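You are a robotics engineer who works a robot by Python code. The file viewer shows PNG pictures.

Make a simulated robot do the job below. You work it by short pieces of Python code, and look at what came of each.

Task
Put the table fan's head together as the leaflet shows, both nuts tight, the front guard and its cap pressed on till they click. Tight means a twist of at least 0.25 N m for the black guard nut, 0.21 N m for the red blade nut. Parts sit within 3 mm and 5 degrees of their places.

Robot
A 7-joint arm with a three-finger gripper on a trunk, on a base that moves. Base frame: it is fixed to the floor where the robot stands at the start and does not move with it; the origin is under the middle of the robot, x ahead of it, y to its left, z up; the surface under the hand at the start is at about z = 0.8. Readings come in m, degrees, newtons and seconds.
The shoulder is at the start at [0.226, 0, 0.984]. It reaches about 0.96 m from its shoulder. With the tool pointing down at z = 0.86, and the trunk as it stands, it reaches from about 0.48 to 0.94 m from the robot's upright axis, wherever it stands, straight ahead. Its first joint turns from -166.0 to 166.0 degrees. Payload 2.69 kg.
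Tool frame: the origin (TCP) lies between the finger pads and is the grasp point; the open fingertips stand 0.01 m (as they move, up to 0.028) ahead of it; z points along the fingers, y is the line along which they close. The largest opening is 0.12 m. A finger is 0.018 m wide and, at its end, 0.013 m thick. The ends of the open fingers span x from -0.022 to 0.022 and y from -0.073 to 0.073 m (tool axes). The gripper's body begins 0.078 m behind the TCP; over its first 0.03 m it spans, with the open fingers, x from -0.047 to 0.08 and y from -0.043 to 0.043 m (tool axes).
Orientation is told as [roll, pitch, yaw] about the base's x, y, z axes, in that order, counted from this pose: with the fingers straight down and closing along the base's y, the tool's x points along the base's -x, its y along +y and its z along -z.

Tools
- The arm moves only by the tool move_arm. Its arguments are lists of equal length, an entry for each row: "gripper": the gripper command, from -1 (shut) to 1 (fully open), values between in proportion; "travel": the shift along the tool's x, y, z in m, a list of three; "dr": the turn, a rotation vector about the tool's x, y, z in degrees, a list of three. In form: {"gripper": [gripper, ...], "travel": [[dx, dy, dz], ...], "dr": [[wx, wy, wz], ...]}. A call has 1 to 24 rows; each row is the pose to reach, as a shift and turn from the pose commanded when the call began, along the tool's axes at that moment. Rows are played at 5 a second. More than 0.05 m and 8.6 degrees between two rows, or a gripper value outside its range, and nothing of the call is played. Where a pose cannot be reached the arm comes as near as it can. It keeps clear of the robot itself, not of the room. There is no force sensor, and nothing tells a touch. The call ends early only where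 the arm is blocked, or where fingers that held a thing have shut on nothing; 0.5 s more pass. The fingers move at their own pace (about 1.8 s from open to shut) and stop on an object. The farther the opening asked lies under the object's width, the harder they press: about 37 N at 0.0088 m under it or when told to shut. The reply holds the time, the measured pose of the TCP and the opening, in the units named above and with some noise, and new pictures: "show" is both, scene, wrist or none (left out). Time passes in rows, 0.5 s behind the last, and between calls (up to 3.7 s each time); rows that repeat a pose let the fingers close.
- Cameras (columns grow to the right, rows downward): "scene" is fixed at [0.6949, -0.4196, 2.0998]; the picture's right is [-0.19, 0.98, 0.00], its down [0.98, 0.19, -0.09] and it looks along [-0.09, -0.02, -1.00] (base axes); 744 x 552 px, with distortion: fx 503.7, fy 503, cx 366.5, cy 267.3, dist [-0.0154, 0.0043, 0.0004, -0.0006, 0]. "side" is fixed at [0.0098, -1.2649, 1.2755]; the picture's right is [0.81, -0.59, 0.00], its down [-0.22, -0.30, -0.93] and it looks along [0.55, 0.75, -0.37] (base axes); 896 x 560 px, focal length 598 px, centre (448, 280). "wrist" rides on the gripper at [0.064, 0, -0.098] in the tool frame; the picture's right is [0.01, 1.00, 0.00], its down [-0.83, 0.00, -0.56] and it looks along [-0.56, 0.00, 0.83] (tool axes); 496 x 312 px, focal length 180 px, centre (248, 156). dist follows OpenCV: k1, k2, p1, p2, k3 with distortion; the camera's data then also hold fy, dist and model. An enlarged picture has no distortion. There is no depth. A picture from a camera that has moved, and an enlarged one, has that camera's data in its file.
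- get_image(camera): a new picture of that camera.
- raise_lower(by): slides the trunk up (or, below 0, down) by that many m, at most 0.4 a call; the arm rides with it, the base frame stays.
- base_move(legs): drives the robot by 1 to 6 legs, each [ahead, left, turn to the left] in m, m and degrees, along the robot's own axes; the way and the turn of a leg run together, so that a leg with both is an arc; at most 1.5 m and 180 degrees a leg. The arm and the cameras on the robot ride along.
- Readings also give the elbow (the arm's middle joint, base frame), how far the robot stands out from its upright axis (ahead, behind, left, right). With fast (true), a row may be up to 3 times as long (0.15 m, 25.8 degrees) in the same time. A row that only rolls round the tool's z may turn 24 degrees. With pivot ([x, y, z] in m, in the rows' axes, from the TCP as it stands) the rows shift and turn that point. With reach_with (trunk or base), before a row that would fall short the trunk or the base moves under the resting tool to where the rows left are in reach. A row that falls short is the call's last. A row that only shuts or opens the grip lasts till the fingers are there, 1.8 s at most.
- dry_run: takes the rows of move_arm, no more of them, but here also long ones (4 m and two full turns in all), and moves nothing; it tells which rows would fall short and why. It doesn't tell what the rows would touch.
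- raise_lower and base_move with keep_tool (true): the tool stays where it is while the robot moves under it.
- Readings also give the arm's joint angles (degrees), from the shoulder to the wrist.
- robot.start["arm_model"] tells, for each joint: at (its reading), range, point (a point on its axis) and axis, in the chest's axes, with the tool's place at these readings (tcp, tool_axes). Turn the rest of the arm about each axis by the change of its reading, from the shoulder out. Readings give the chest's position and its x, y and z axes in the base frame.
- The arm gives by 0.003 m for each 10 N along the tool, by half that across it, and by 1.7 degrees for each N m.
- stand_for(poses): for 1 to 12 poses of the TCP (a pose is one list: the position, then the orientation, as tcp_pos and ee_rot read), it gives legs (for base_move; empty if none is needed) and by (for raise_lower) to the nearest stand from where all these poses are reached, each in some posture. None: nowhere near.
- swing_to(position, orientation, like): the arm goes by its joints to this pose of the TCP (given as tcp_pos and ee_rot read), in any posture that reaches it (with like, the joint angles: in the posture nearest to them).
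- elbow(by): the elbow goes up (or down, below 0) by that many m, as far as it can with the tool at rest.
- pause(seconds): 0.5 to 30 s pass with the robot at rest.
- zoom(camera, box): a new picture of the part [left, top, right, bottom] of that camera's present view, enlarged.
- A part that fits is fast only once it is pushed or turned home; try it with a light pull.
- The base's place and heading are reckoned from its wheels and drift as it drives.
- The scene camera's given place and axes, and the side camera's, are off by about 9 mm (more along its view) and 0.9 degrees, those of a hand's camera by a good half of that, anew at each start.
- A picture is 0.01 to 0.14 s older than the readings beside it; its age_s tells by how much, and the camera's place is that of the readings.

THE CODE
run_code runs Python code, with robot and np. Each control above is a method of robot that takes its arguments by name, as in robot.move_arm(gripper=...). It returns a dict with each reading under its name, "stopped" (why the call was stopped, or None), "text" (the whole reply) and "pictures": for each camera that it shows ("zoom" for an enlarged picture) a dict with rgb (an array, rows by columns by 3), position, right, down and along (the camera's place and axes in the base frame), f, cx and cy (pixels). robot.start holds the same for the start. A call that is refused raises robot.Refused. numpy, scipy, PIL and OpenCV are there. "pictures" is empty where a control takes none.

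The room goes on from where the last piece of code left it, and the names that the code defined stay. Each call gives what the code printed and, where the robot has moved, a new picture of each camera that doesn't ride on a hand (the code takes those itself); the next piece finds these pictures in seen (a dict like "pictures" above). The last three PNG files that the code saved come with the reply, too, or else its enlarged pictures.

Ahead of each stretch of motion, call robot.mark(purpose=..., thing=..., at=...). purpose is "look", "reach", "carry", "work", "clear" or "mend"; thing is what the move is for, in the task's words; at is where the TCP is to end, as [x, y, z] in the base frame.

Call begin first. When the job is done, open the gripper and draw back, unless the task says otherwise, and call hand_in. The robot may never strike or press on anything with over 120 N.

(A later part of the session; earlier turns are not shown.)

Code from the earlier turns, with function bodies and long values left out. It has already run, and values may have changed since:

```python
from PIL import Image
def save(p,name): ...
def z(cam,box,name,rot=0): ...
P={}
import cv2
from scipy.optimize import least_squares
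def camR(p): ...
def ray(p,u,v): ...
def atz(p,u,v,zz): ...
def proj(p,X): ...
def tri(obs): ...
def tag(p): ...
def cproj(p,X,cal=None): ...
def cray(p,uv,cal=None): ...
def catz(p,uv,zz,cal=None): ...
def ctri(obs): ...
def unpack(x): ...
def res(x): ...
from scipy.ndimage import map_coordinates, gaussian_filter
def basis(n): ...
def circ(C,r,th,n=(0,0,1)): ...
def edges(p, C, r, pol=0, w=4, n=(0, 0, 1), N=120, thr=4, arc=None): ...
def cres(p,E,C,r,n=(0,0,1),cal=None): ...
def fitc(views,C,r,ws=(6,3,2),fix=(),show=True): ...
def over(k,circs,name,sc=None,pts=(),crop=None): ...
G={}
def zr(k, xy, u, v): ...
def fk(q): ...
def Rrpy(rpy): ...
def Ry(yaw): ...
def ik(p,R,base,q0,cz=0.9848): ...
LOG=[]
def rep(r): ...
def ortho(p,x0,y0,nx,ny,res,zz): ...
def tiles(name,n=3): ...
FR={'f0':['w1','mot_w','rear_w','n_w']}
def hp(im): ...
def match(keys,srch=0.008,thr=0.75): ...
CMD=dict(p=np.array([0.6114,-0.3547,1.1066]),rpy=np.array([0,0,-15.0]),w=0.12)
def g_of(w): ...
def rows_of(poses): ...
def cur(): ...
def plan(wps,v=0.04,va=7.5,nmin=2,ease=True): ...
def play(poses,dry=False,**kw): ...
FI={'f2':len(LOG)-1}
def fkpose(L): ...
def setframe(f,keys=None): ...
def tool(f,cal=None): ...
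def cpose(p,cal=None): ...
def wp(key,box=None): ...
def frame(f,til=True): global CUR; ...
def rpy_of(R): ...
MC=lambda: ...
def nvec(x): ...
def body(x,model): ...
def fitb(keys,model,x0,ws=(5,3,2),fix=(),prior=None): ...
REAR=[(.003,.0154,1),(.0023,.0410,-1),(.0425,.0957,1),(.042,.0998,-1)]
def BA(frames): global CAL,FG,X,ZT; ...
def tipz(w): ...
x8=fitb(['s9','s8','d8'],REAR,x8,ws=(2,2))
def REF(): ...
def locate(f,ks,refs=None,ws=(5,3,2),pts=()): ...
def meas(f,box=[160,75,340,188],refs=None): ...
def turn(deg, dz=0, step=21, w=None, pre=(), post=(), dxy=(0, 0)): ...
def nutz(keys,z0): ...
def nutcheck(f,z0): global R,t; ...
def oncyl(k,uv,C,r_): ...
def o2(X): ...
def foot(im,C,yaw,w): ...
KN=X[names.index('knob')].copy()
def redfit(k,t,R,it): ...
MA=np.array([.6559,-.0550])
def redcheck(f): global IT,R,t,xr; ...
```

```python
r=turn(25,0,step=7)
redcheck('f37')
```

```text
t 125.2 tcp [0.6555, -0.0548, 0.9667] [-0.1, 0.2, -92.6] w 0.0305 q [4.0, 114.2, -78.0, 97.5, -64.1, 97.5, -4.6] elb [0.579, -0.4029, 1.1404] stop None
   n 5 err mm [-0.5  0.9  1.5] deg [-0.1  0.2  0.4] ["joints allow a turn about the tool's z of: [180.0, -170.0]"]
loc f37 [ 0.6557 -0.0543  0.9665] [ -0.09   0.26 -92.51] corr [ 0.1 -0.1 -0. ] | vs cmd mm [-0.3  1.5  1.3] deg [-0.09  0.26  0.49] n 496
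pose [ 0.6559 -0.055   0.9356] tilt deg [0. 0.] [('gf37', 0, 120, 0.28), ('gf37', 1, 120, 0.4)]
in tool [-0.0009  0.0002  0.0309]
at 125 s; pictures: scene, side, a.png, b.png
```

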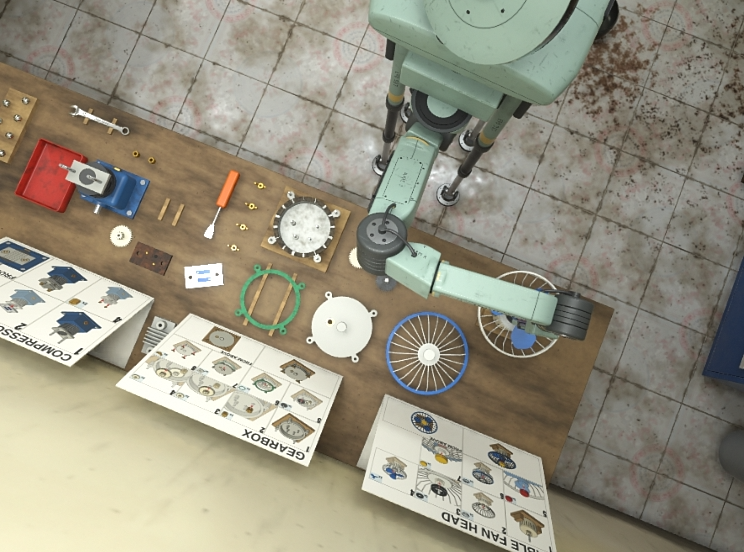

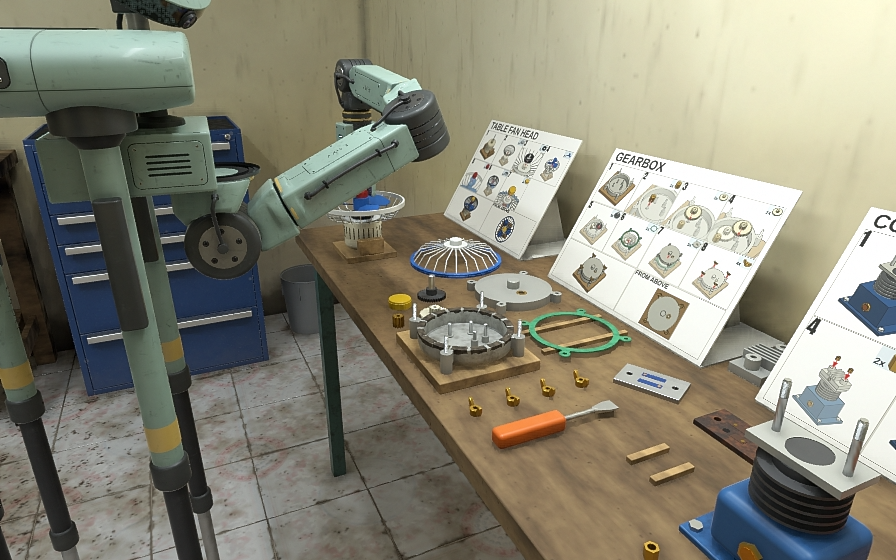

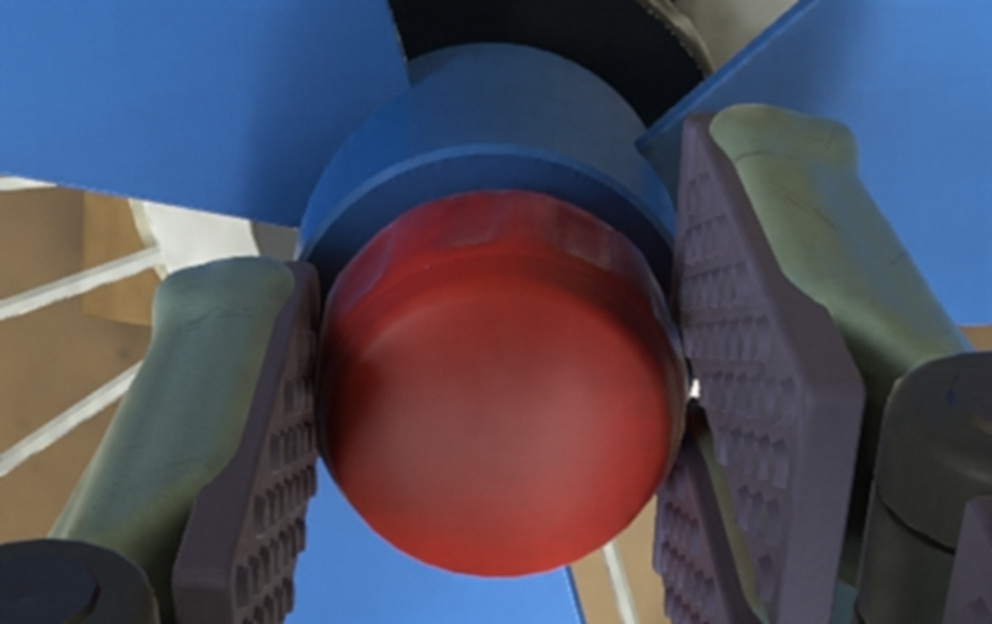

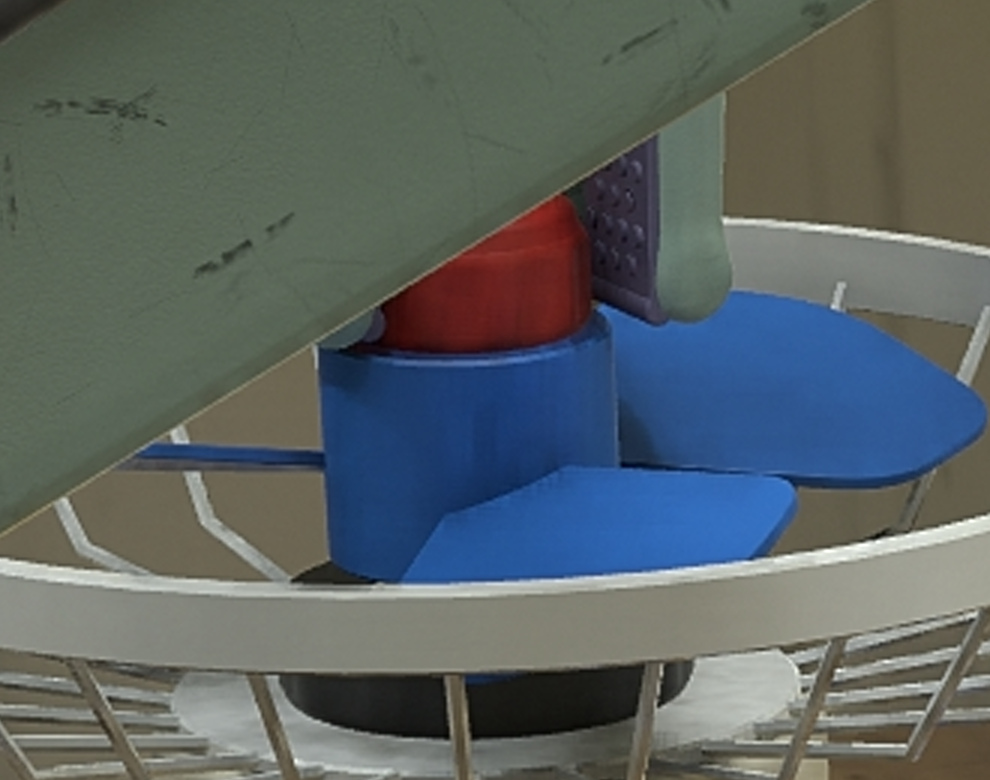

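```python
def phase(keys,C,r_,zz,n,pol=1):
    th=np.radians(np.arange(0,360,.05)); acc=[]
    for k in keys:
        p=P[k]; q=cproj(p,circ([*C,zz],r_,th))-.5; H,W=p['rgb'].shape[:2]
        ok=(q[:,0]>2)&(q[:,0]<W-3)&(q[:,1]>2)&(q[:,1]<H-3)
        v=map_coordinates(p['rgb'].min(2).astype(float),[q[:,1],q[:,0]],order=1)
        for j in range(24):
            c0=int(round((14.8+15*j)/.05)); ii=(np.arange(-50,51)+c0)%len(th)
            if not ok[ii].all(): continue
            s_=v[ii]; bg=np.r_[s_[:18],s_[-18:]]
            if s_.max()-bg.mean()<30 or bg.std()>9: continue
            w_=np.clip(s_-bg.mean()-.35*(s_.max()-bg.mean()),0,.2*(s_.max()-bg.mean())); acc.append((14.8+15*j,(w_*np.arange(-50,51)*.05).sum()/w_.sum()))
    return np.array(acc)
def trueyaw(f):
    out=[]
    for r_,zz in((.055,.8903),(.062,.8922),(.07,.8945),(.085,.906),(.089,.911)):
        a=phase(FR[f],x8[:2],r_,zz,24)
        if len(a)<5: continue
        th=np.radians(a[:,0]); A=np.c_[np.ones(len(a)),np.cos(th),np.sin(th)]
        s=least_squares(lambda x:np.r_[A@x-a[:,1],x[1:]*.3],[0,0,0],loss='soft_l1',f_scale=.08); out.append(s.x[0])
    y=rpy_of(tool(f)[1])[2]-np.mean(out); c=LOG[FI[f]]['cmd'][5]
    print(f,'cmd yaw',round((c+180)%360-180,1),'lag by picture',round((y-c+180)%360-180,2),'by readings',round((rpy_of(tool(f)[1])[2]-c+180)%360-180,2),np.round(out,2))
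for f in['f14','f15','f16','f17','f18','f19','f20','f21','f26','f31','f32','f33','f34','f35','f36','f37']: trueyaw(f)
def unroll(k,C,r_,z0,z1,a0,a1):
    th=np.radians(np.arange(a0,a1,.125)); zs=np.linspace(z1,z0,80)
    XX=np.concatenate([circ([*C,zz],r_,th) for zz in zs]); q=(cproj(P[k],XX)-.5).astype(np.float32)
    im=cv2.remap(P[k]['rgb'],q[:,0].reshape(80,-1),q[:,1].reshape(80,-1),cv2.INTER_CUBIC); return np.clip(im*1.8,0,255).astype(np.uint8)
Image.fromarray(np.vstack([unroll(k,MA,.0158,.937,.949,40,160) for k in('gf36','gf37')]+[unroll(k,MA,.0265,.889,.9,40,160) for k in('gf19','gf20','gf21')])).save('a.png')
```

```text
f14 cmd yaw 65.0 lag by picture 0.37 by readings 0.06 [-0.3  -0.32 -0.33 -0.29 -0.32]
f15 cmd yaw -95.0 lag by picture 0.36 by readings -0.03 [-0.49 -0.39 -0.37 -0.38 -0.34]
f16 cmd yaw 100.0 lag by picture 0.52 by readings 0.12 [-0.43 -0.33 -0.42 -0.38 -0.46]
f17 cmd yaw 100.0 lag by picture 0.51 by readings 0.12 [-0.4  -0.31 -0.38 -0.4  -0.42]
f18 cmd yaw 100.0 lag by picture 0.27 by readings -0.08 [-0.35 -0.33 -0.33 -0.33 -0.4 ]
f19 cmd yaw -60.0 lag by picture 0.4 by readings 0.1 [-0.08 -0.36 -0.34 -0.35 -0.36]
f20 cmd yaw -85.0 lag by picture 0.91 by readings 0.59 [-0.27 -0.32 -0.36 -0.28 -0.35]
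f21 cmd yaw -98.0 lag by picture 1.34 by readings 0.96 [-0.38 -0.4  -0.37 -0.37 -0.39]
f26 cmd yaw -98.0 lag by picture 0.58 by readings 0.19 [-0.35 -0.38 -0.41 -0.39 -0.41]
f31 cmd yaw 66.0 lag by picture 0.25 by readings -0.07 [-0.28 -0.34 -0.26 -0.34 -0.36]
f32 cmd yaw 100.0 lag by picture 0.44 by readings -0.03 [-0.37 -0.45 -0.51 -0.52]
f33 cmd yaw 97.0 lag by picture 0.32 by readings -0.08 [-0.26 -0.41 -0.47 -0.44]
f34 cmd yaw 97.0 lag by picture 0.39 by readings -0.0 [-0.29 -0.4  -0.46 -0.42]
f35 cmd yaw 97.0 lag by picture 0.3 by readings -0.07 [-0.28 -0.36 -0.42 -0.42]
f36 cmd yaw -68.0 lag by picture 0.58 by readings 0.31 [-0.18 -0.01 -0.29 -0.47 -0.41]
f37 cmd yaw -93.0 lag by picture 0.95 by readings 0.49 [-0.49 -0.41 -0.47 -0.47]
at 125 s; pictures: a.png
```

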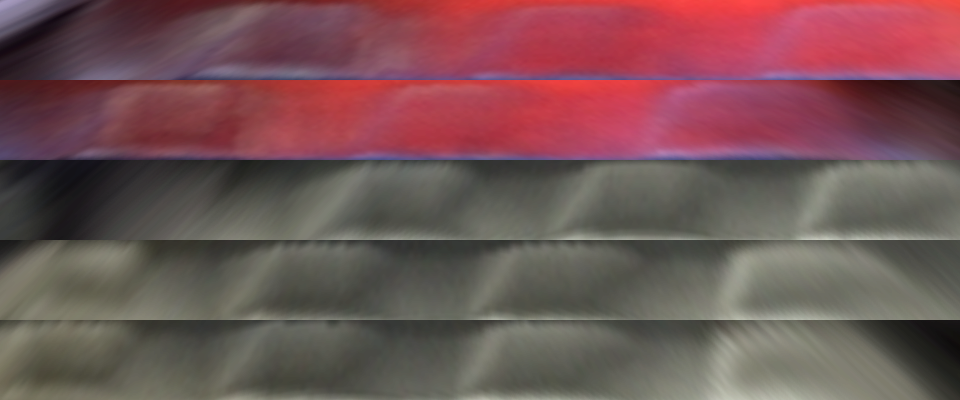

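```python
CMD['rpy'][2]=(CMD['rpy'][2]+180)%360-180; c=cur()
robot.mark(purpose='clear',thing='red blade nut',at=[c[0],c[1],1.0])
r=play([np.r_[c[:6],.044]])
redcheck('f38'); trueyaw('f38')
Image.fromarray(np.vstack([unroll(k,MA,.0158,.937,.949,40,160) for k in('gf36','gf37','gf38')])).save('b.png')
FRONT=[(.0074,.1040,0),(.0089,.0960,0),(.0428,.0271,-1)]
G['f_o']=fitc([('f_s',0),('n_d',0,(-20,120))],[*KN[:2],.8074],.104,ws=(3,2))
G['f_i']=fitc([('f_s',0),('n_d',0,(160,300))],[*KN[:2],.809],.096,ws=(3,2))
G['f_d']=fitc([('f_s',-1),('n_d',0)],[*KN[:2],.843],.027,ws=(3,2))
def sph(k,C,r_,zz):
    th=np.radians(np.arange(0,360,.1));q=cproj(P[k],circ([C[0],C[1],zz],r_,th))-.5
    v=map_coordinates(P[k]['rgb'].mean(2),[q[:,1],q[:,0]],order=1); return np.degrees(np.angle((v*np.exp(24j*th)).sum()))/24%15
print('front phase',sph('f_s',G['f_d'],.033,.841),'rear',sph('s9',x8,.055,.8903))
over('n_d',[],'c.png',sc=3,crop=(325,50,700,310))
```

```text
t 125.9 tcp [0.6564, -0.0555, 0.9659] [-0.1, 0.2, -93.1] w 0.0438 q [4.1, 114.3, -78.0, 97.6, -64.0, 97.5, -4.1] elb [0.5793, -0.4029, 1.1415] stop None
   n 1 err mm [0.4 0.2 0.7] deg [-0.1  0.2 -0.1] chest z 0.9837
loc f38 [ 0.656  -0.0556  0.9664] [ -0.09   0.25 -93.05] corr [ 0.5 -0.6  0. ] | vs cmd mm [-0.   0.2  1.2] deg [-0.09  0.25 -0.05] n 500
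pose [ 0.6559 -0.055   0.9356] tilt deg [0. 0.] [('gf38', 0, 120, 0.32), ('gf38', 1, 120, 0.44)]
in tool [ 0.0004 -0.0001  0.0308]
f38 cmd yaw -93.0 lag by picture 0.32 by readings -0.05 [-0.33 -0.32 -0.38 -0.37 -0.4 ]
[ 0.7915 -0.2376  0.8081  0.1036] [(120, 0.17), (75, 0.69)]
[ 0.7914 -0.2377  0.8091  0.0958] [(110, 0.1), (109, 0.09)]
[ 0.7914 -0.2378  0.8431  0.027 ] [(112, 0.16), (100, 0.15)]
front phase 8.562837715523752 rear 14.512696976757622
at 126 s; pictures: scene, side, a.png, b.png, c.png
```

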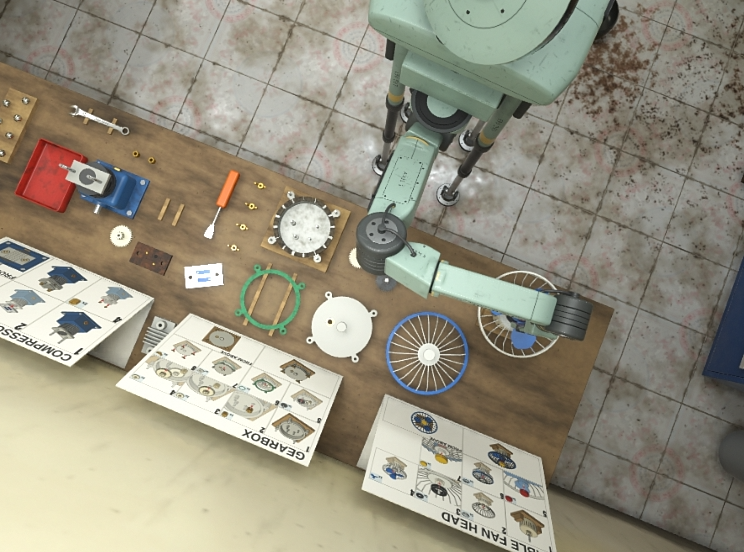

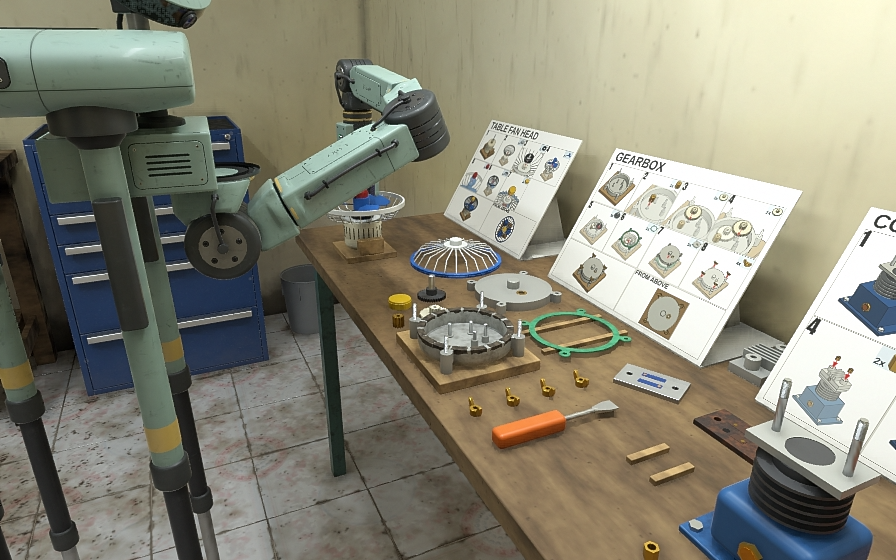

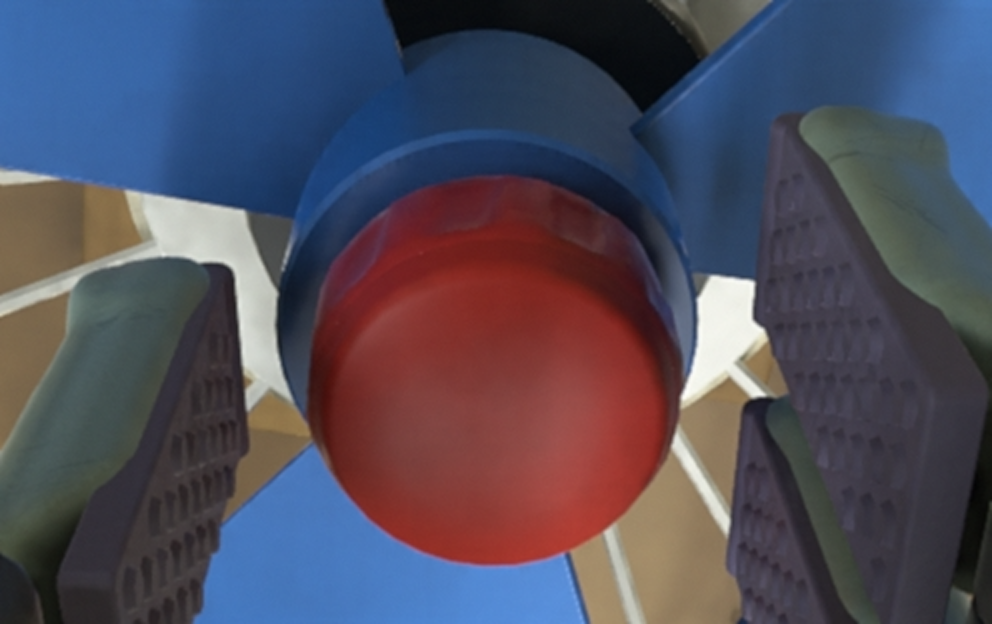

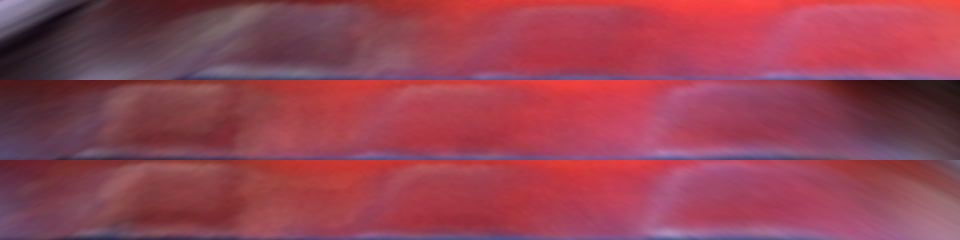

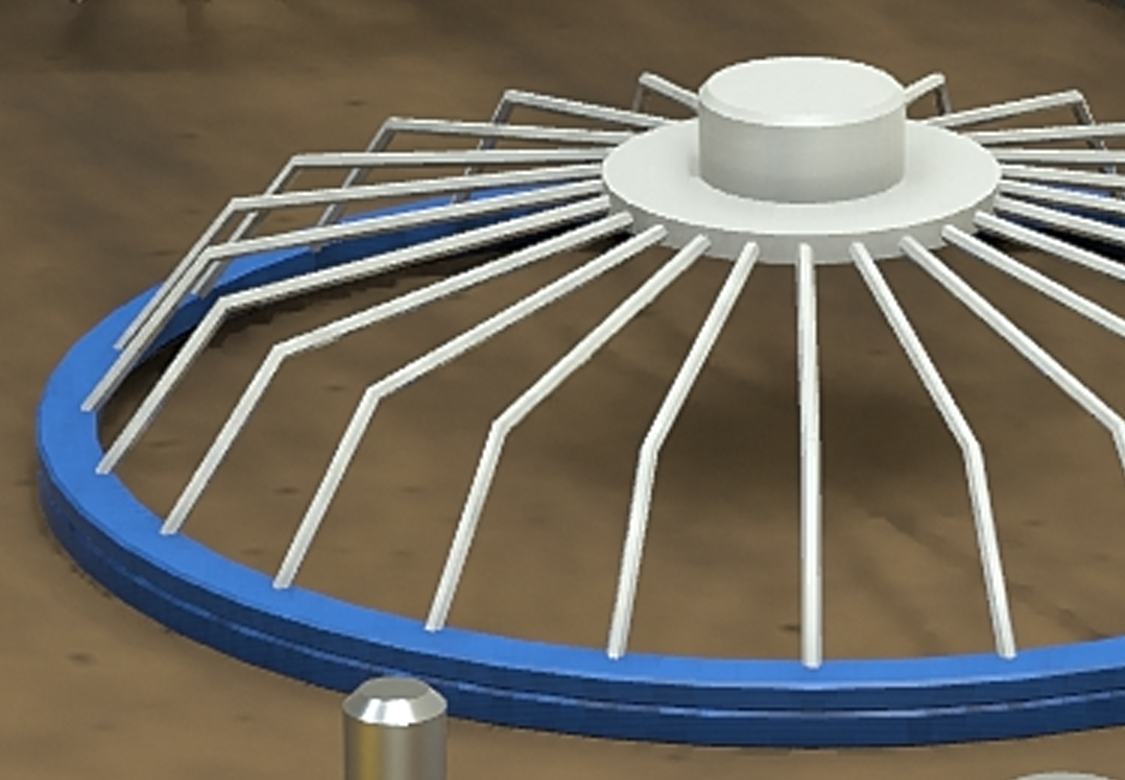

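```python
KN=np.array([.7914,-.2377]); c=cur()
allp=plan([[c[0]+.001,c[1]-.002,.993,0,0,-93,.044],[c[0]+.045,c[1]-.06,1.003,0,0,-93,.044],[KN[0]-.012,KN[1]+.015,.965,0,0,-93,.044],[KN[0],KN[1]-.001,.91,0,0,-93,.044]],v=.034)
print(allp[:,:3])
r=play(allp[:2])
robot.mark(purpose='reach',thing='front guard',at=[KN[0],KN[1],0.872])
r=play(allp[2:])
frame('f39')
wp('g39',[175,70,325,165])
t,R=tool('f39'); print(t,rpy_of(R))
FRONT=[(.0089,.0958,0),(.0429,.0270,-1)]
xf=fitb(['g39']+FR['f39'],FRONT,[*KN,.8002,0,0],fix=(3,4),ws=(4,2))
over('g39',body(xf,FRONT+[(.0543,.013)]),'a.png'); over('w',body(xf,FRONT),'b.png')
```

```text
[[ 0.6562 -0.0561  0.9787]
 [ 0.6647 -0.0682  0.9982]
 [ 0.6847 -0.0943  1.002 ]
 [ 0.7048 -0.1208  1.0029]
 [ 0.7243 -0.1473  0.9996]
 [ 0.7435 -0.1735  0.9928]
 [ 0.762  -0.199   0.9824]
 [ 0.7789 -0.222   0.9658]
 [ 0.7877 -0.2338  0.9377]
 [ 0.7906 -0.2376  0.9182]
 [ 0.7914 -0.2387  0.91  ]]
t 126.8 tcp [0.6643, -0.0683, 0.9994] [-0.1, 0.3, -93.0] w 0.0438 q [5.3, 116.1, -75.6, 94.1, -62.2, 100.8, -7.1] elb [0.573, -0.4082, 1.1518] stop None
   n 2 err mm [-0.4 -0.1  1.2] deg [-0.1  0.3  0. ] chest z 0.9837
t 128.9 tcp [0.792, -0.2377, 0.9097] [-0.1, 0.2, -93.0] w 0.0438 q [21.6, 105.0, -81.3, 89.2, -74.7, 98.5, -32.1] elb [0.56, -0.5071, 1.0845] stop None
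   n 9 err mm [ 0.6  1.  -0.3] deg [-0.1  0.2  0. ] chest z 0.9838
matched 13 [0.0013 0.2408] [0.0864 0.0341]
[ 0.7917 -0.2372  0.9099] [ -0.1124   0.2334 -92.9881]
pose [ 0.7914 -0.2377  0.7999] tilt deg [0. 0.] [('g39', 1, 117, 0.22), ('f39_01', 0, 49, 0.14), ('f39_01', 1, 59, 0.26), ('f39_11', 0, 49, 0.22), ('f39_11', 1, 116, 0.26)]
at 129 s; pictures: scene, side, a.png, b.png
```

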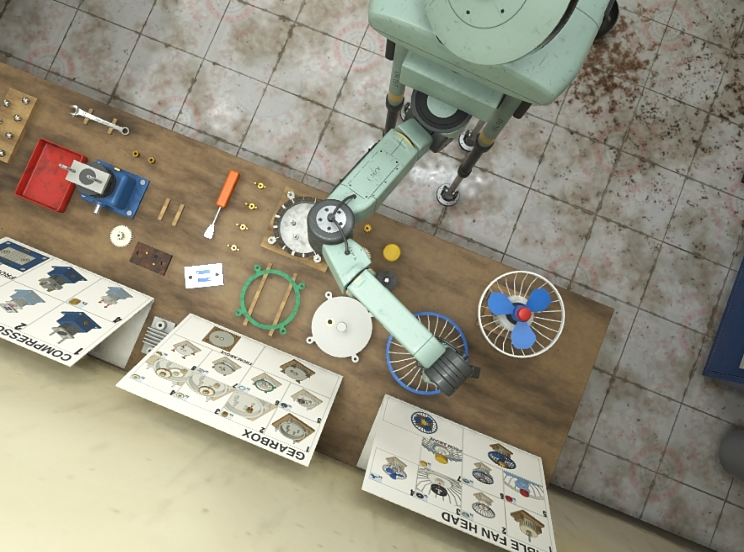

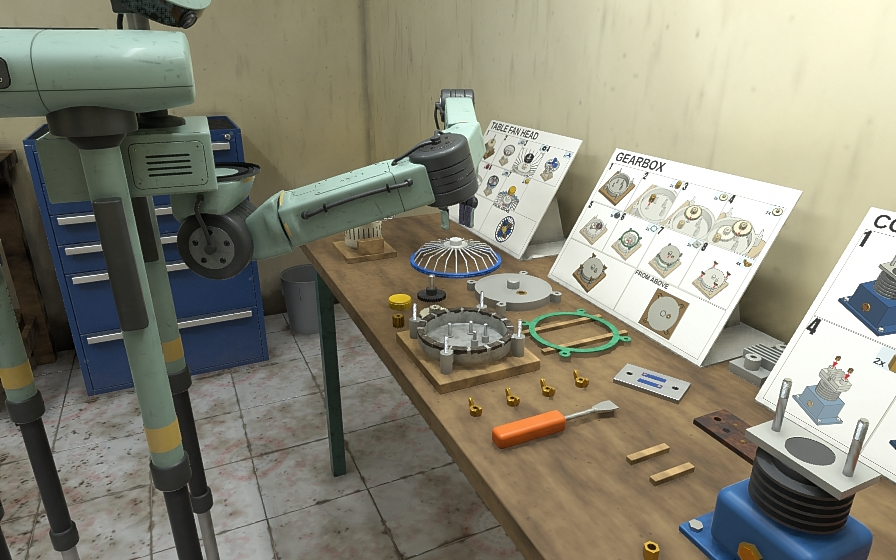

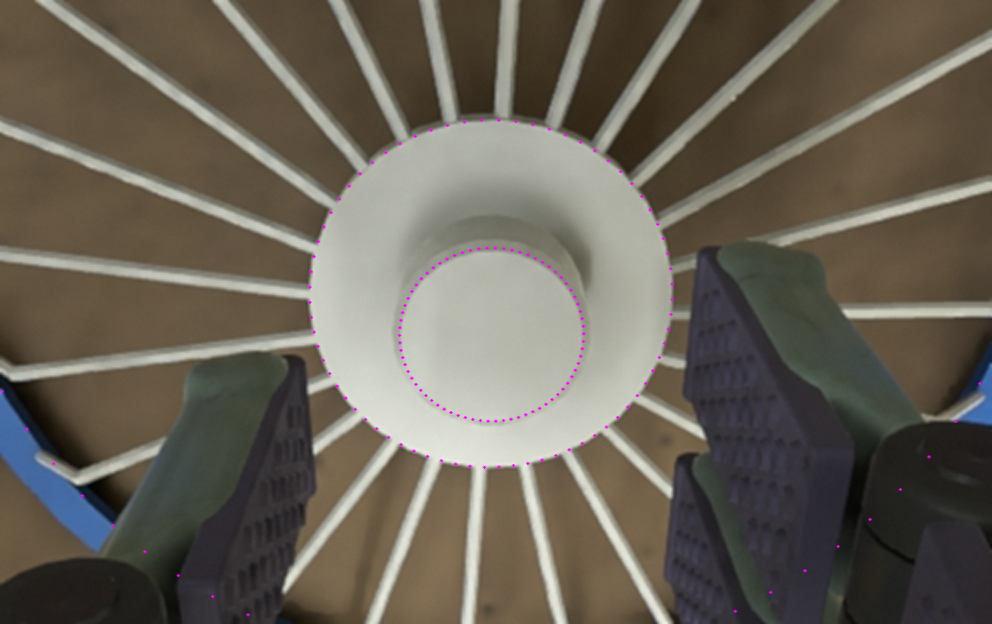

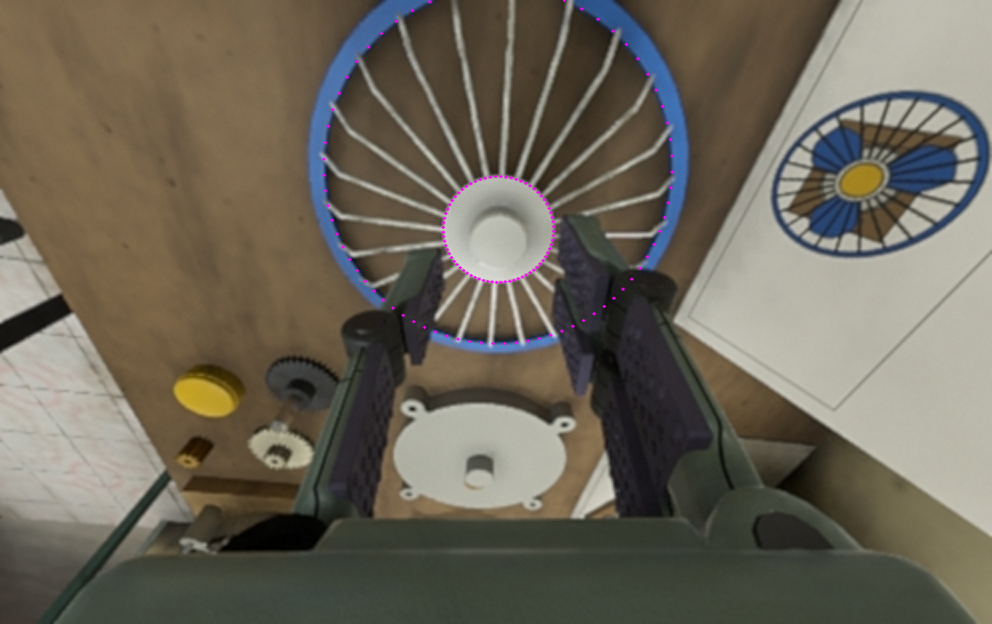

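```python
c=cur(); g=c.copy(); g[:2]+=xf[:2]-t[:2]+[-.0002,0]; g[2]=.8707; g[3:5]=[.1,-.15]; g[6]=.04
r=play(list(plan([g],v=.02))+[np.r_[g[:6],.018]])
frame('f40')
wp('g40',[175,80,325,175])
t,R=tool('f40'); print(t,rpy_of(R))
xf=fitb(['g40']+FR['f40'],FRONT,[*KN,.8002,0,0],ws=(4,2)); print('in tool',R.T@(xf[:3]-t))
over('g40',body(xf,FRONT+[(.0543,.013)]),'a.png')
P['d40']=z('side',[382,200,532,294],'b.png')
```

```text
t 130.8 tcp [0.7911, -0.2371, 0.872] [0.0, -0.1, -93.1] w 0.0273 q [22.2, 102.5, -84.0, 91.8, -77.4, 95.6, -31.1] elb [0.5627, -0.5157, 1.0628] stop None
   n 5 err mm [0.2 2.1 1.3] deg [-0.1   0.05 -0.1 ] chest z 0.9838
matched 11 [-0.308   0.4157] [0.1196 0.046 ]
[ 0.7912 -0.2379  0.872 ] [  0.0325  -0.0744 -93.0679]
pose [ 0.7915 -0.2372  0.8002] tilt deg [-0.06 -0.09] [('g40', 1, 53, 0.2), ('f40_01', 1, 28, 0.16), ('f40_11', 0, 28, 0.12), ('f40_11', 1, 56, 0.26)]
in tool [0.0008 0.0002 0.0717]
at 131 s; pictures: scene, side, a.png, b.png
```

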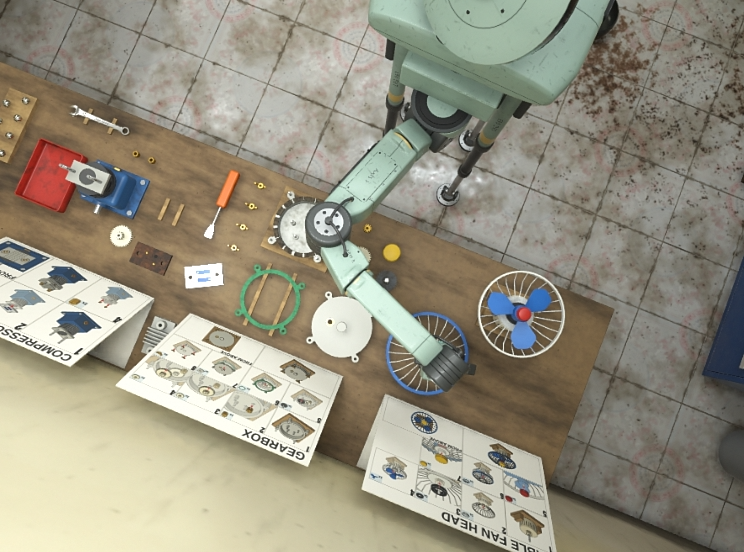

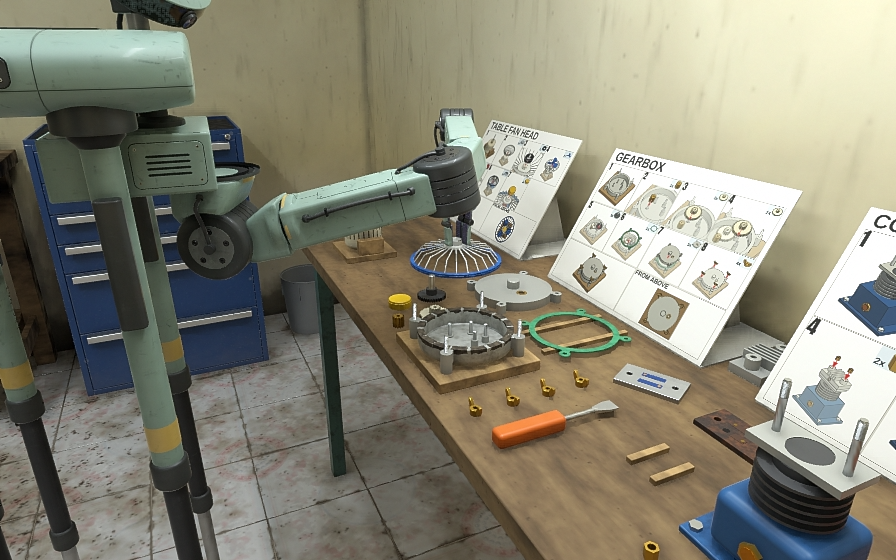

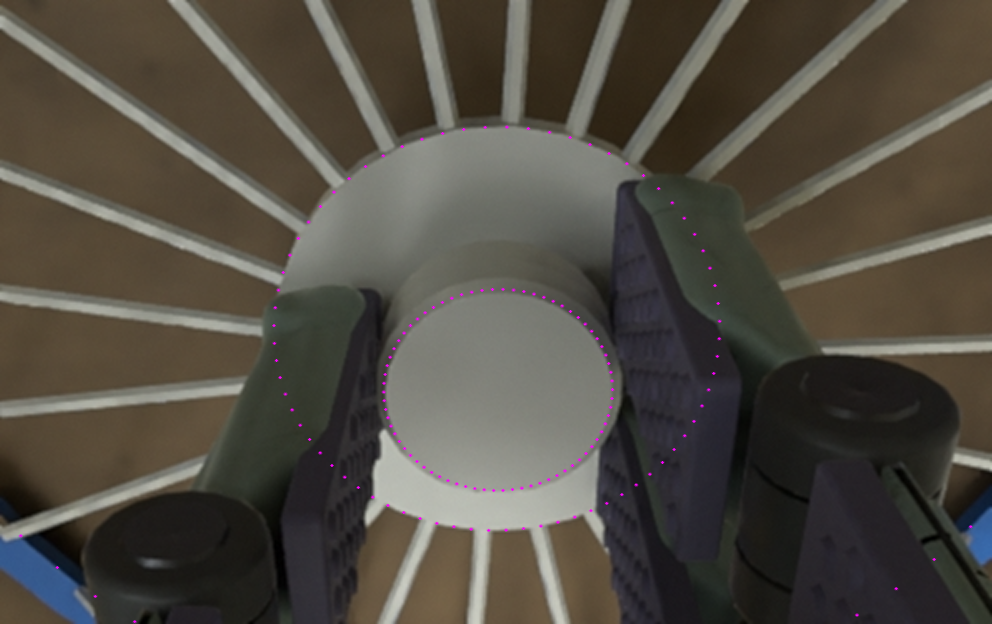

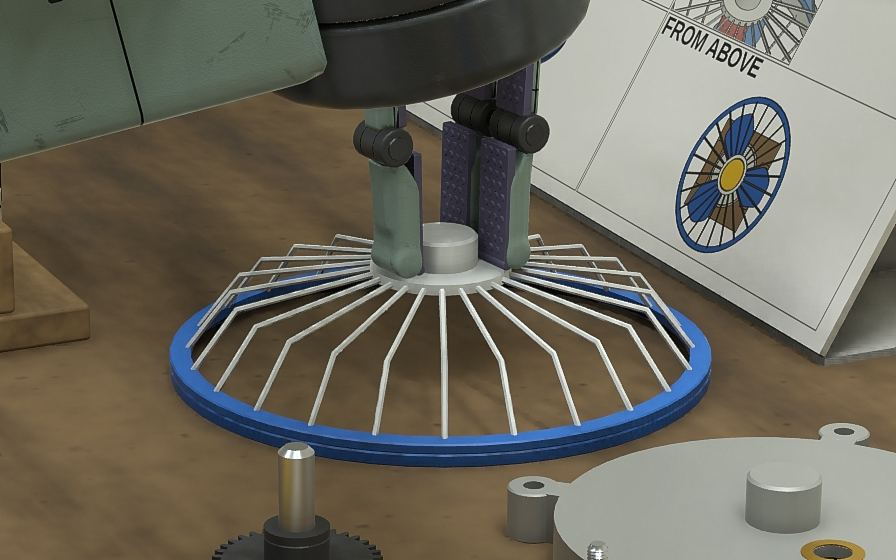

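```python
c=cur(); w=.018; ITF=np.array([.0007,.0002,.0717])
e=np.r_[x8[:2],.934]-Ry(-86)@ITF-[0,.0006,.0005]
ps=plan([[c[0]+.002,c[1]-.003,.93,0,0,-93,w],[c[0]-.003,c[1]+.004,1.02,0,0,-91,w],[c[0]-.045,c[1]+.06,1.048,0,0,-88,w],[e[0]+.016,e[1]-.022,1.036,0,0,-86,w],[*e,0,0,-86,w]],v=.032)
play(ps,dry=True)
robot.mark(purpose='carry',thing='front guard',at=[x8[0],x8[1],0.995])
r=play(ps)
def frontcheck(f,z0=None):
    global t,R,xf
    frame(f); wp('g'+f,[175,80,325,175]); t,R=tool(f)
    print('tool',t,rpy_of(R).round(2),'vs cmd',((t-CMD['p'])*1000).round(1))
    xf=fitb(['g'+f]+FR[f],FRONT,[*(t+R@ITF),0,0],ws=(5,3,2)); print('in tool',R.T@(xf[:3]-t))
    P['d'+f]=robot.zoom(camera='side',box=[290,150,440,244])['pictures']['zoom']
    P['s'+f]=robot.zoom(camera='scene',box=[462,266,586,362])['pictures']['zoom']
frontcheck('f41')
over('w',body(xf,FRONT)+body(x8,REAR[2:]),'a.png');over('df41',body(xf,FRONT+[(0,.104)]),'b.png',sc=2,crop=(150,150,720,460));over('sf41',body(xf,FRONT),'c.png')
```

```text
15 every row is in reach
t 134.2 tcp [0.6547, -0.0551, 1.0046] [-0.1, 0.1, -86.0] w 0.0273 q [3.2, 117.1, -75.8, 93.3, -61.4, 101.0, -12.6] elb [0.5725, -0.3946, 1.1544] stop None
   n 15 err mm [-1.   0.9 -0.6] deg [-0.1  0.1  0. ] chest z 0.9837
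matched 9 [-0.9006  0.5252] [0.136  0.2685]
tool [ 0.655  -0.0547  1.0055] [ -0.11   0.11 -86.01] vs cmd [-0.7  1.3  0.3]
pose [ 0.655  -0.0538  0.9338] tilt deg [ 0.13 -0.27] [('gf41', 1, 45, 0.16), ('f41_01', 1, 23, 0.19), ('f41_11', 0, 25, 0.09), ('f41_11', 1, 47, 0.16)]
in tool [0.0008 0.0002 0.0717]
at 134 s; pictures: scene, side, a.png, b.png, c.png
```

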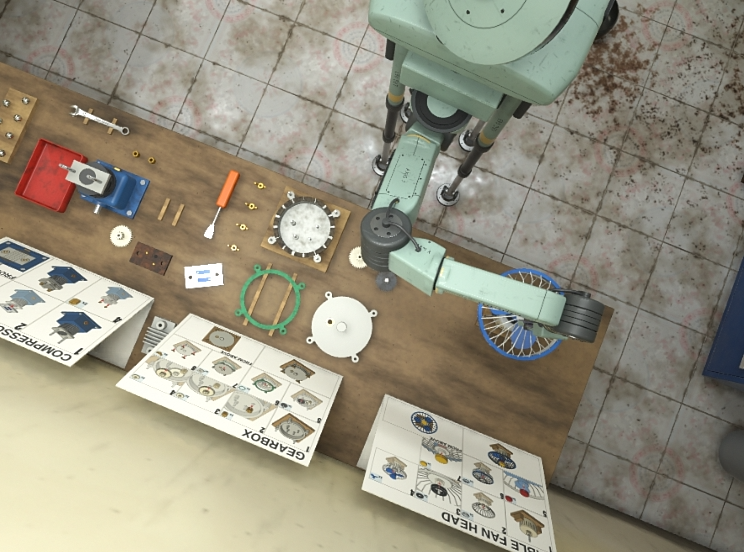

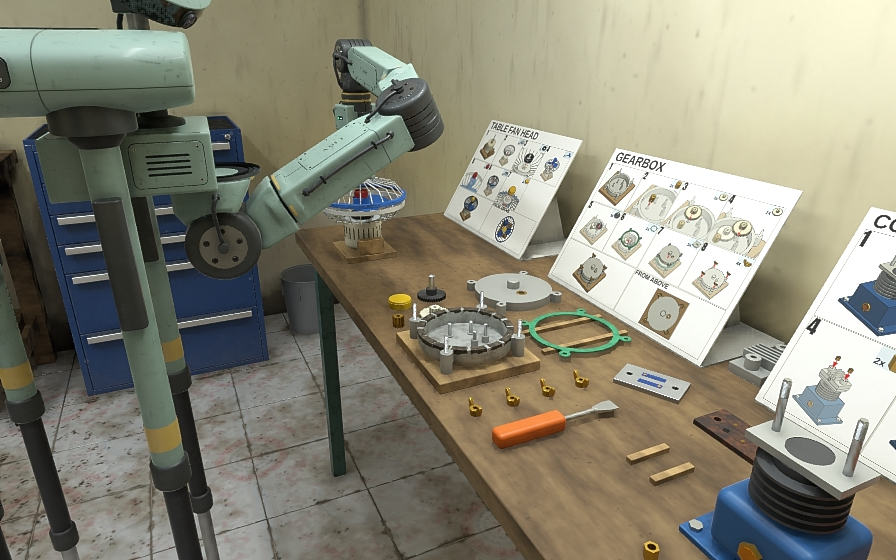

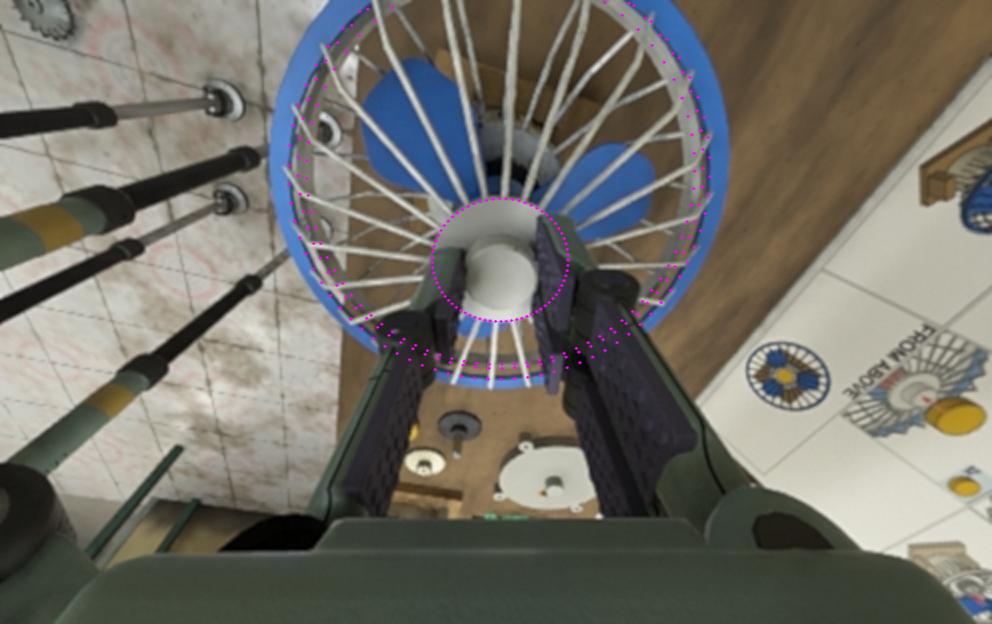

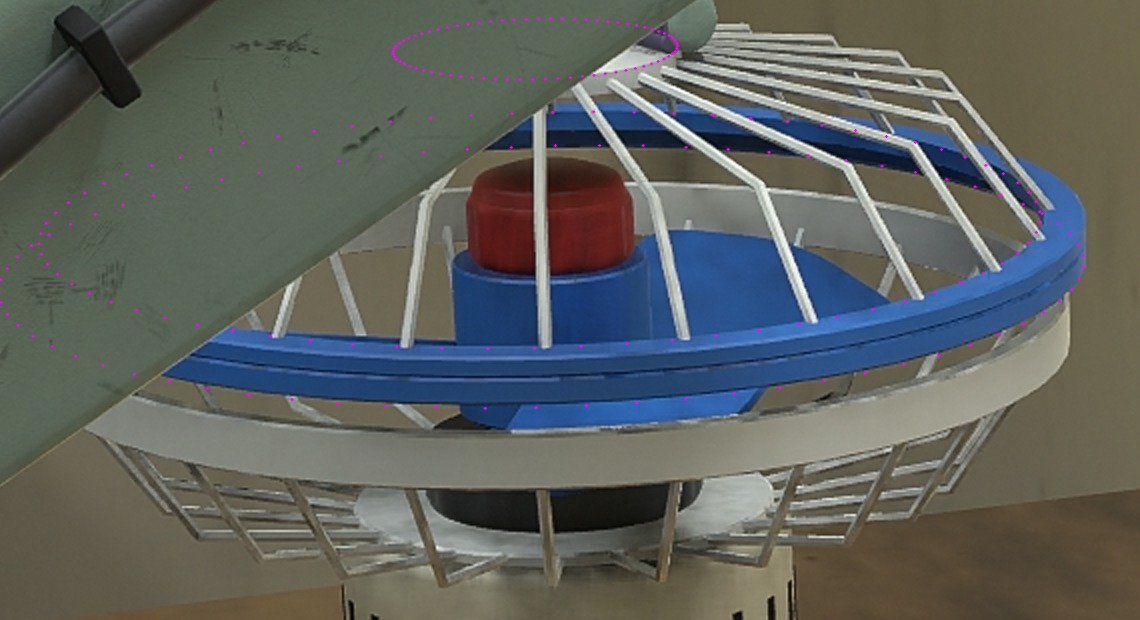

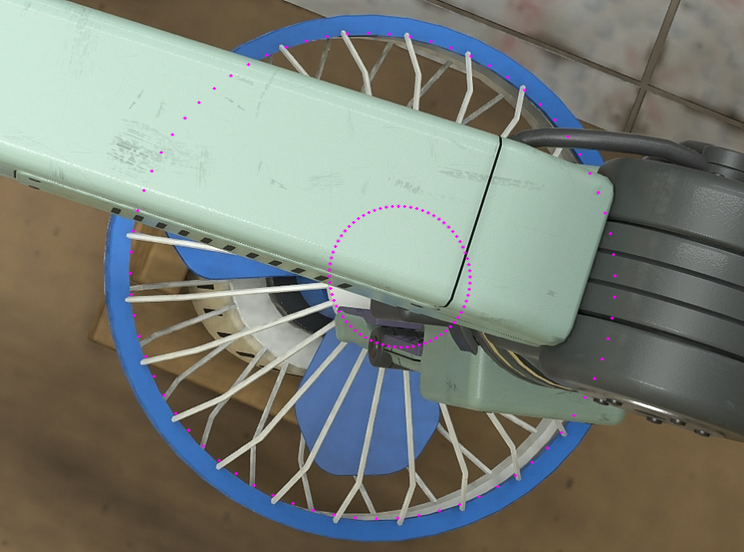

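```python
FR2=[(.0089,.0958,0),(.0083,.1036,0)]
xs=fitb(['sf41','df41'],FR2,xf,ws=(4,2,1.5))
xs0=fitb(['f_s','n_d'],FR2,[*KN,.8002,0,0],ws=(3,2,1.5))
locate('f41',FR['f41'],ws=(3,2)); t,R=tool('f41'); print(t+R@[.0008,.0002,.0717])
```

```text
pose [ 0.6558 -0.0542  0.9341] tilt deg [ 0.11 -0.18] [('sf41', 0, 68, 0.16), ('sf41', 1, 65, 0.49), ('df41', 0, 63, 0.21), ('df41', 1, 63, 0.22)]
pose [ 0.7915 -0.2377  0.8001] tilt deg [-0.03  0.  ] [('f_s', 0, 115, 0.12), ('f_s', 1, 119, 0.2), ('n_d', 0, 91, 0.35), ('n_d', 1, 97, 0.25)]
loc f41 [ 0.6558 -0.0549  1.0054] [ -0.07   0.11 -86.01] corr [ 0.8 -0.3 -0.1] | vs cmd mm [0.1 1.1 0.2] deg [-0.07  0.11 -0.01] n 356
[ 0.6559 -0.054   0.9337]
at 134 s; pictures: none, as the robot has not moved
```

```python
c=cur(); d=np.array([-.0001,-.00035,0,.1,-.15,0,0])
r=play([c+d+[0,0,-zz,0,0,0,0] for zz in(.002,.005,.0075,.010,.0125)])
def fcheck(f):
    global xs
    frontcheck(f)
    xs=fitb(['s'+f,'d'+f],FR2,xf,ws=(5,2,1.5))
    over('g'+f,[],'a.png');over('d'+f,[],'b.png',sc=2,crop=(150,150,720,460))
fcheck('f42')
```

```text
t 135.7 tcp [0.655, -0.055, 0.9947] [0.0, 0.1, -86.0] w 0.0273 q [3.6, 116.4, -76.4, 94.7, -62.1, 100.0, -12.2] elb [0.5771, -0.3982, 1.1527] stop None
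   n 5 err mm [-0.6  1.3  2. ] deg [-0.1   0.25  0.  ] chest z 0.9838
matched 10 [-0.2821  0.4365] [0.1344 0.1175]
tool [ 0.6553 -0.0553  0.9949] [ -0.     0.09 -85.99] vs cmd [-0.2  1.   2.2]
pose [ 0.6555 -0.0545  0.9233] tilt deg [-0.   -0.13] [('gf42', 1, 46, 0.16), ('f42_01', 1, 21, 0.11), ('f42_11', 0, 24, 0.14), ('f42_11', 1, 50, 0.19)]
in tool [0.0007 0.0003 0.0717]
pose [ 0.6559 -0.0548  0.9234] tilt deg [-0.04 -0.2 ] [('sf42', 0, 65, 0.26), ('sf42', 1, 69, 0.31), ('df42', 0, 59, 0.31), ('df42', 1, 70, 0.16)]
at 136 s; pictures: scene, side, a.png, b.png
```

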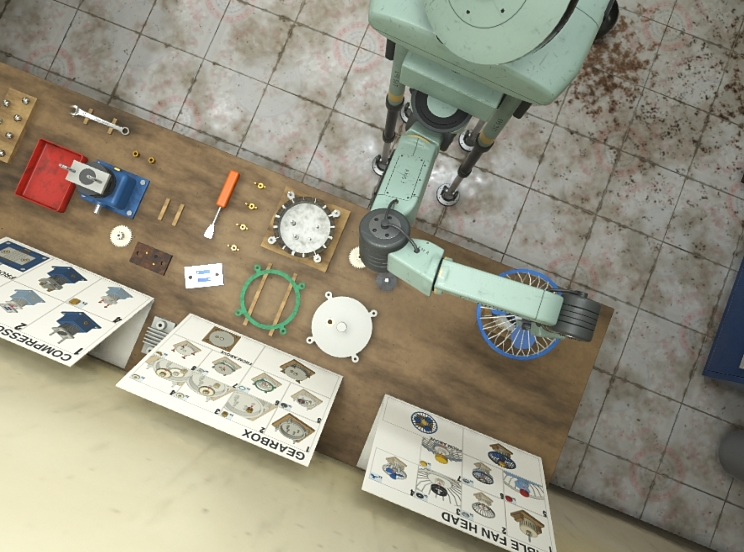

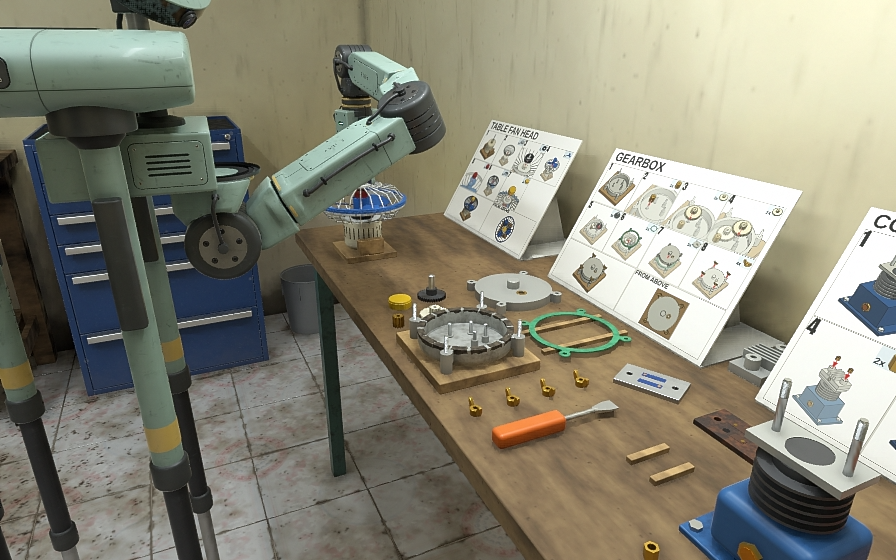

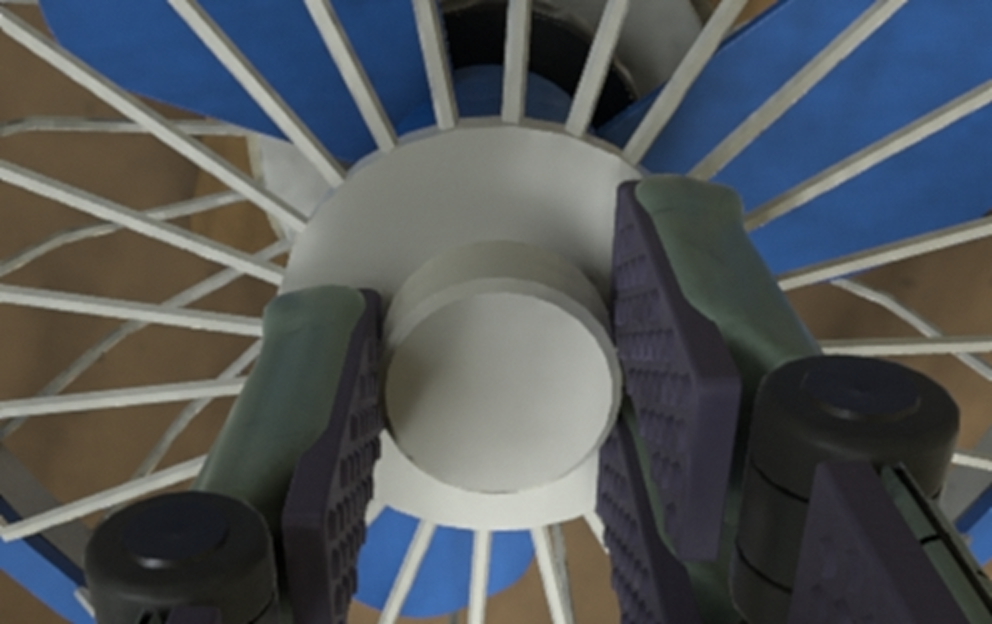

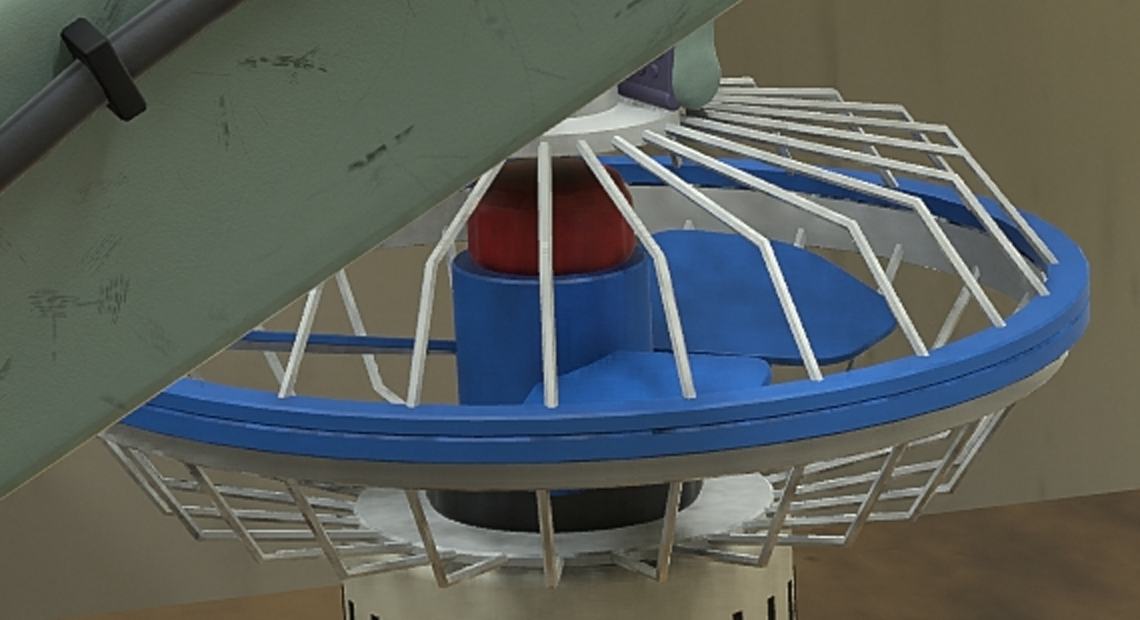

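```python
robot.mark(purpose='work',thing='front guard',at=[x8[0],x8[1],0.993])
c=cur(); cF=c.copy()
r=play([c+[0,0,-zz,0,0,0,0] for zz in(.003,.006,.0085)])
fcheck('f43')
```

```text
t 136.6 tcp [0.6548, -0.0551, 0.9946] [0.2, 0.2, -86.0] w 0.0273 q [3.7, 116.2, -76.4, 94.8, -62.3, 99.8, -12.1] elb [0.5757, -0.4036, 1.1495] stop None
   n 3 err mm [-0.8  1.2 10.4] deg [0.1  0.35 0.  ] chest z 0.983
matched 11 [0.1008 0.192 ] [0.2726 0.163 ]
tool [ 0.6555 -0.0552  0.9942] [  0.14   0.24 -86.02] vs cmd [-0.1  1.1 10. ]
pose [ 0.6558 -0.0544  0.9226] tilt deg [-0.04 -0.08] [('gf43', 1, 47, 0.15), ('f43_11', 0, 25, 0.16), ('f43_11', 1, 45, 0.17)]
in tool [0.0005 0.0002 0.0716]
pose [ 0.6557 -0.0547  0.923 ] tilt deg [-0.04 -0.2 ] [('sf43', 0, 66, 0.34), ('sf43', 1, 66, 0.37), ('df43', 0, 59, 0.37), ('df43', 1, 70, 0.19)]
at 137 s; pictures: scene, side, a.png, b.png
```

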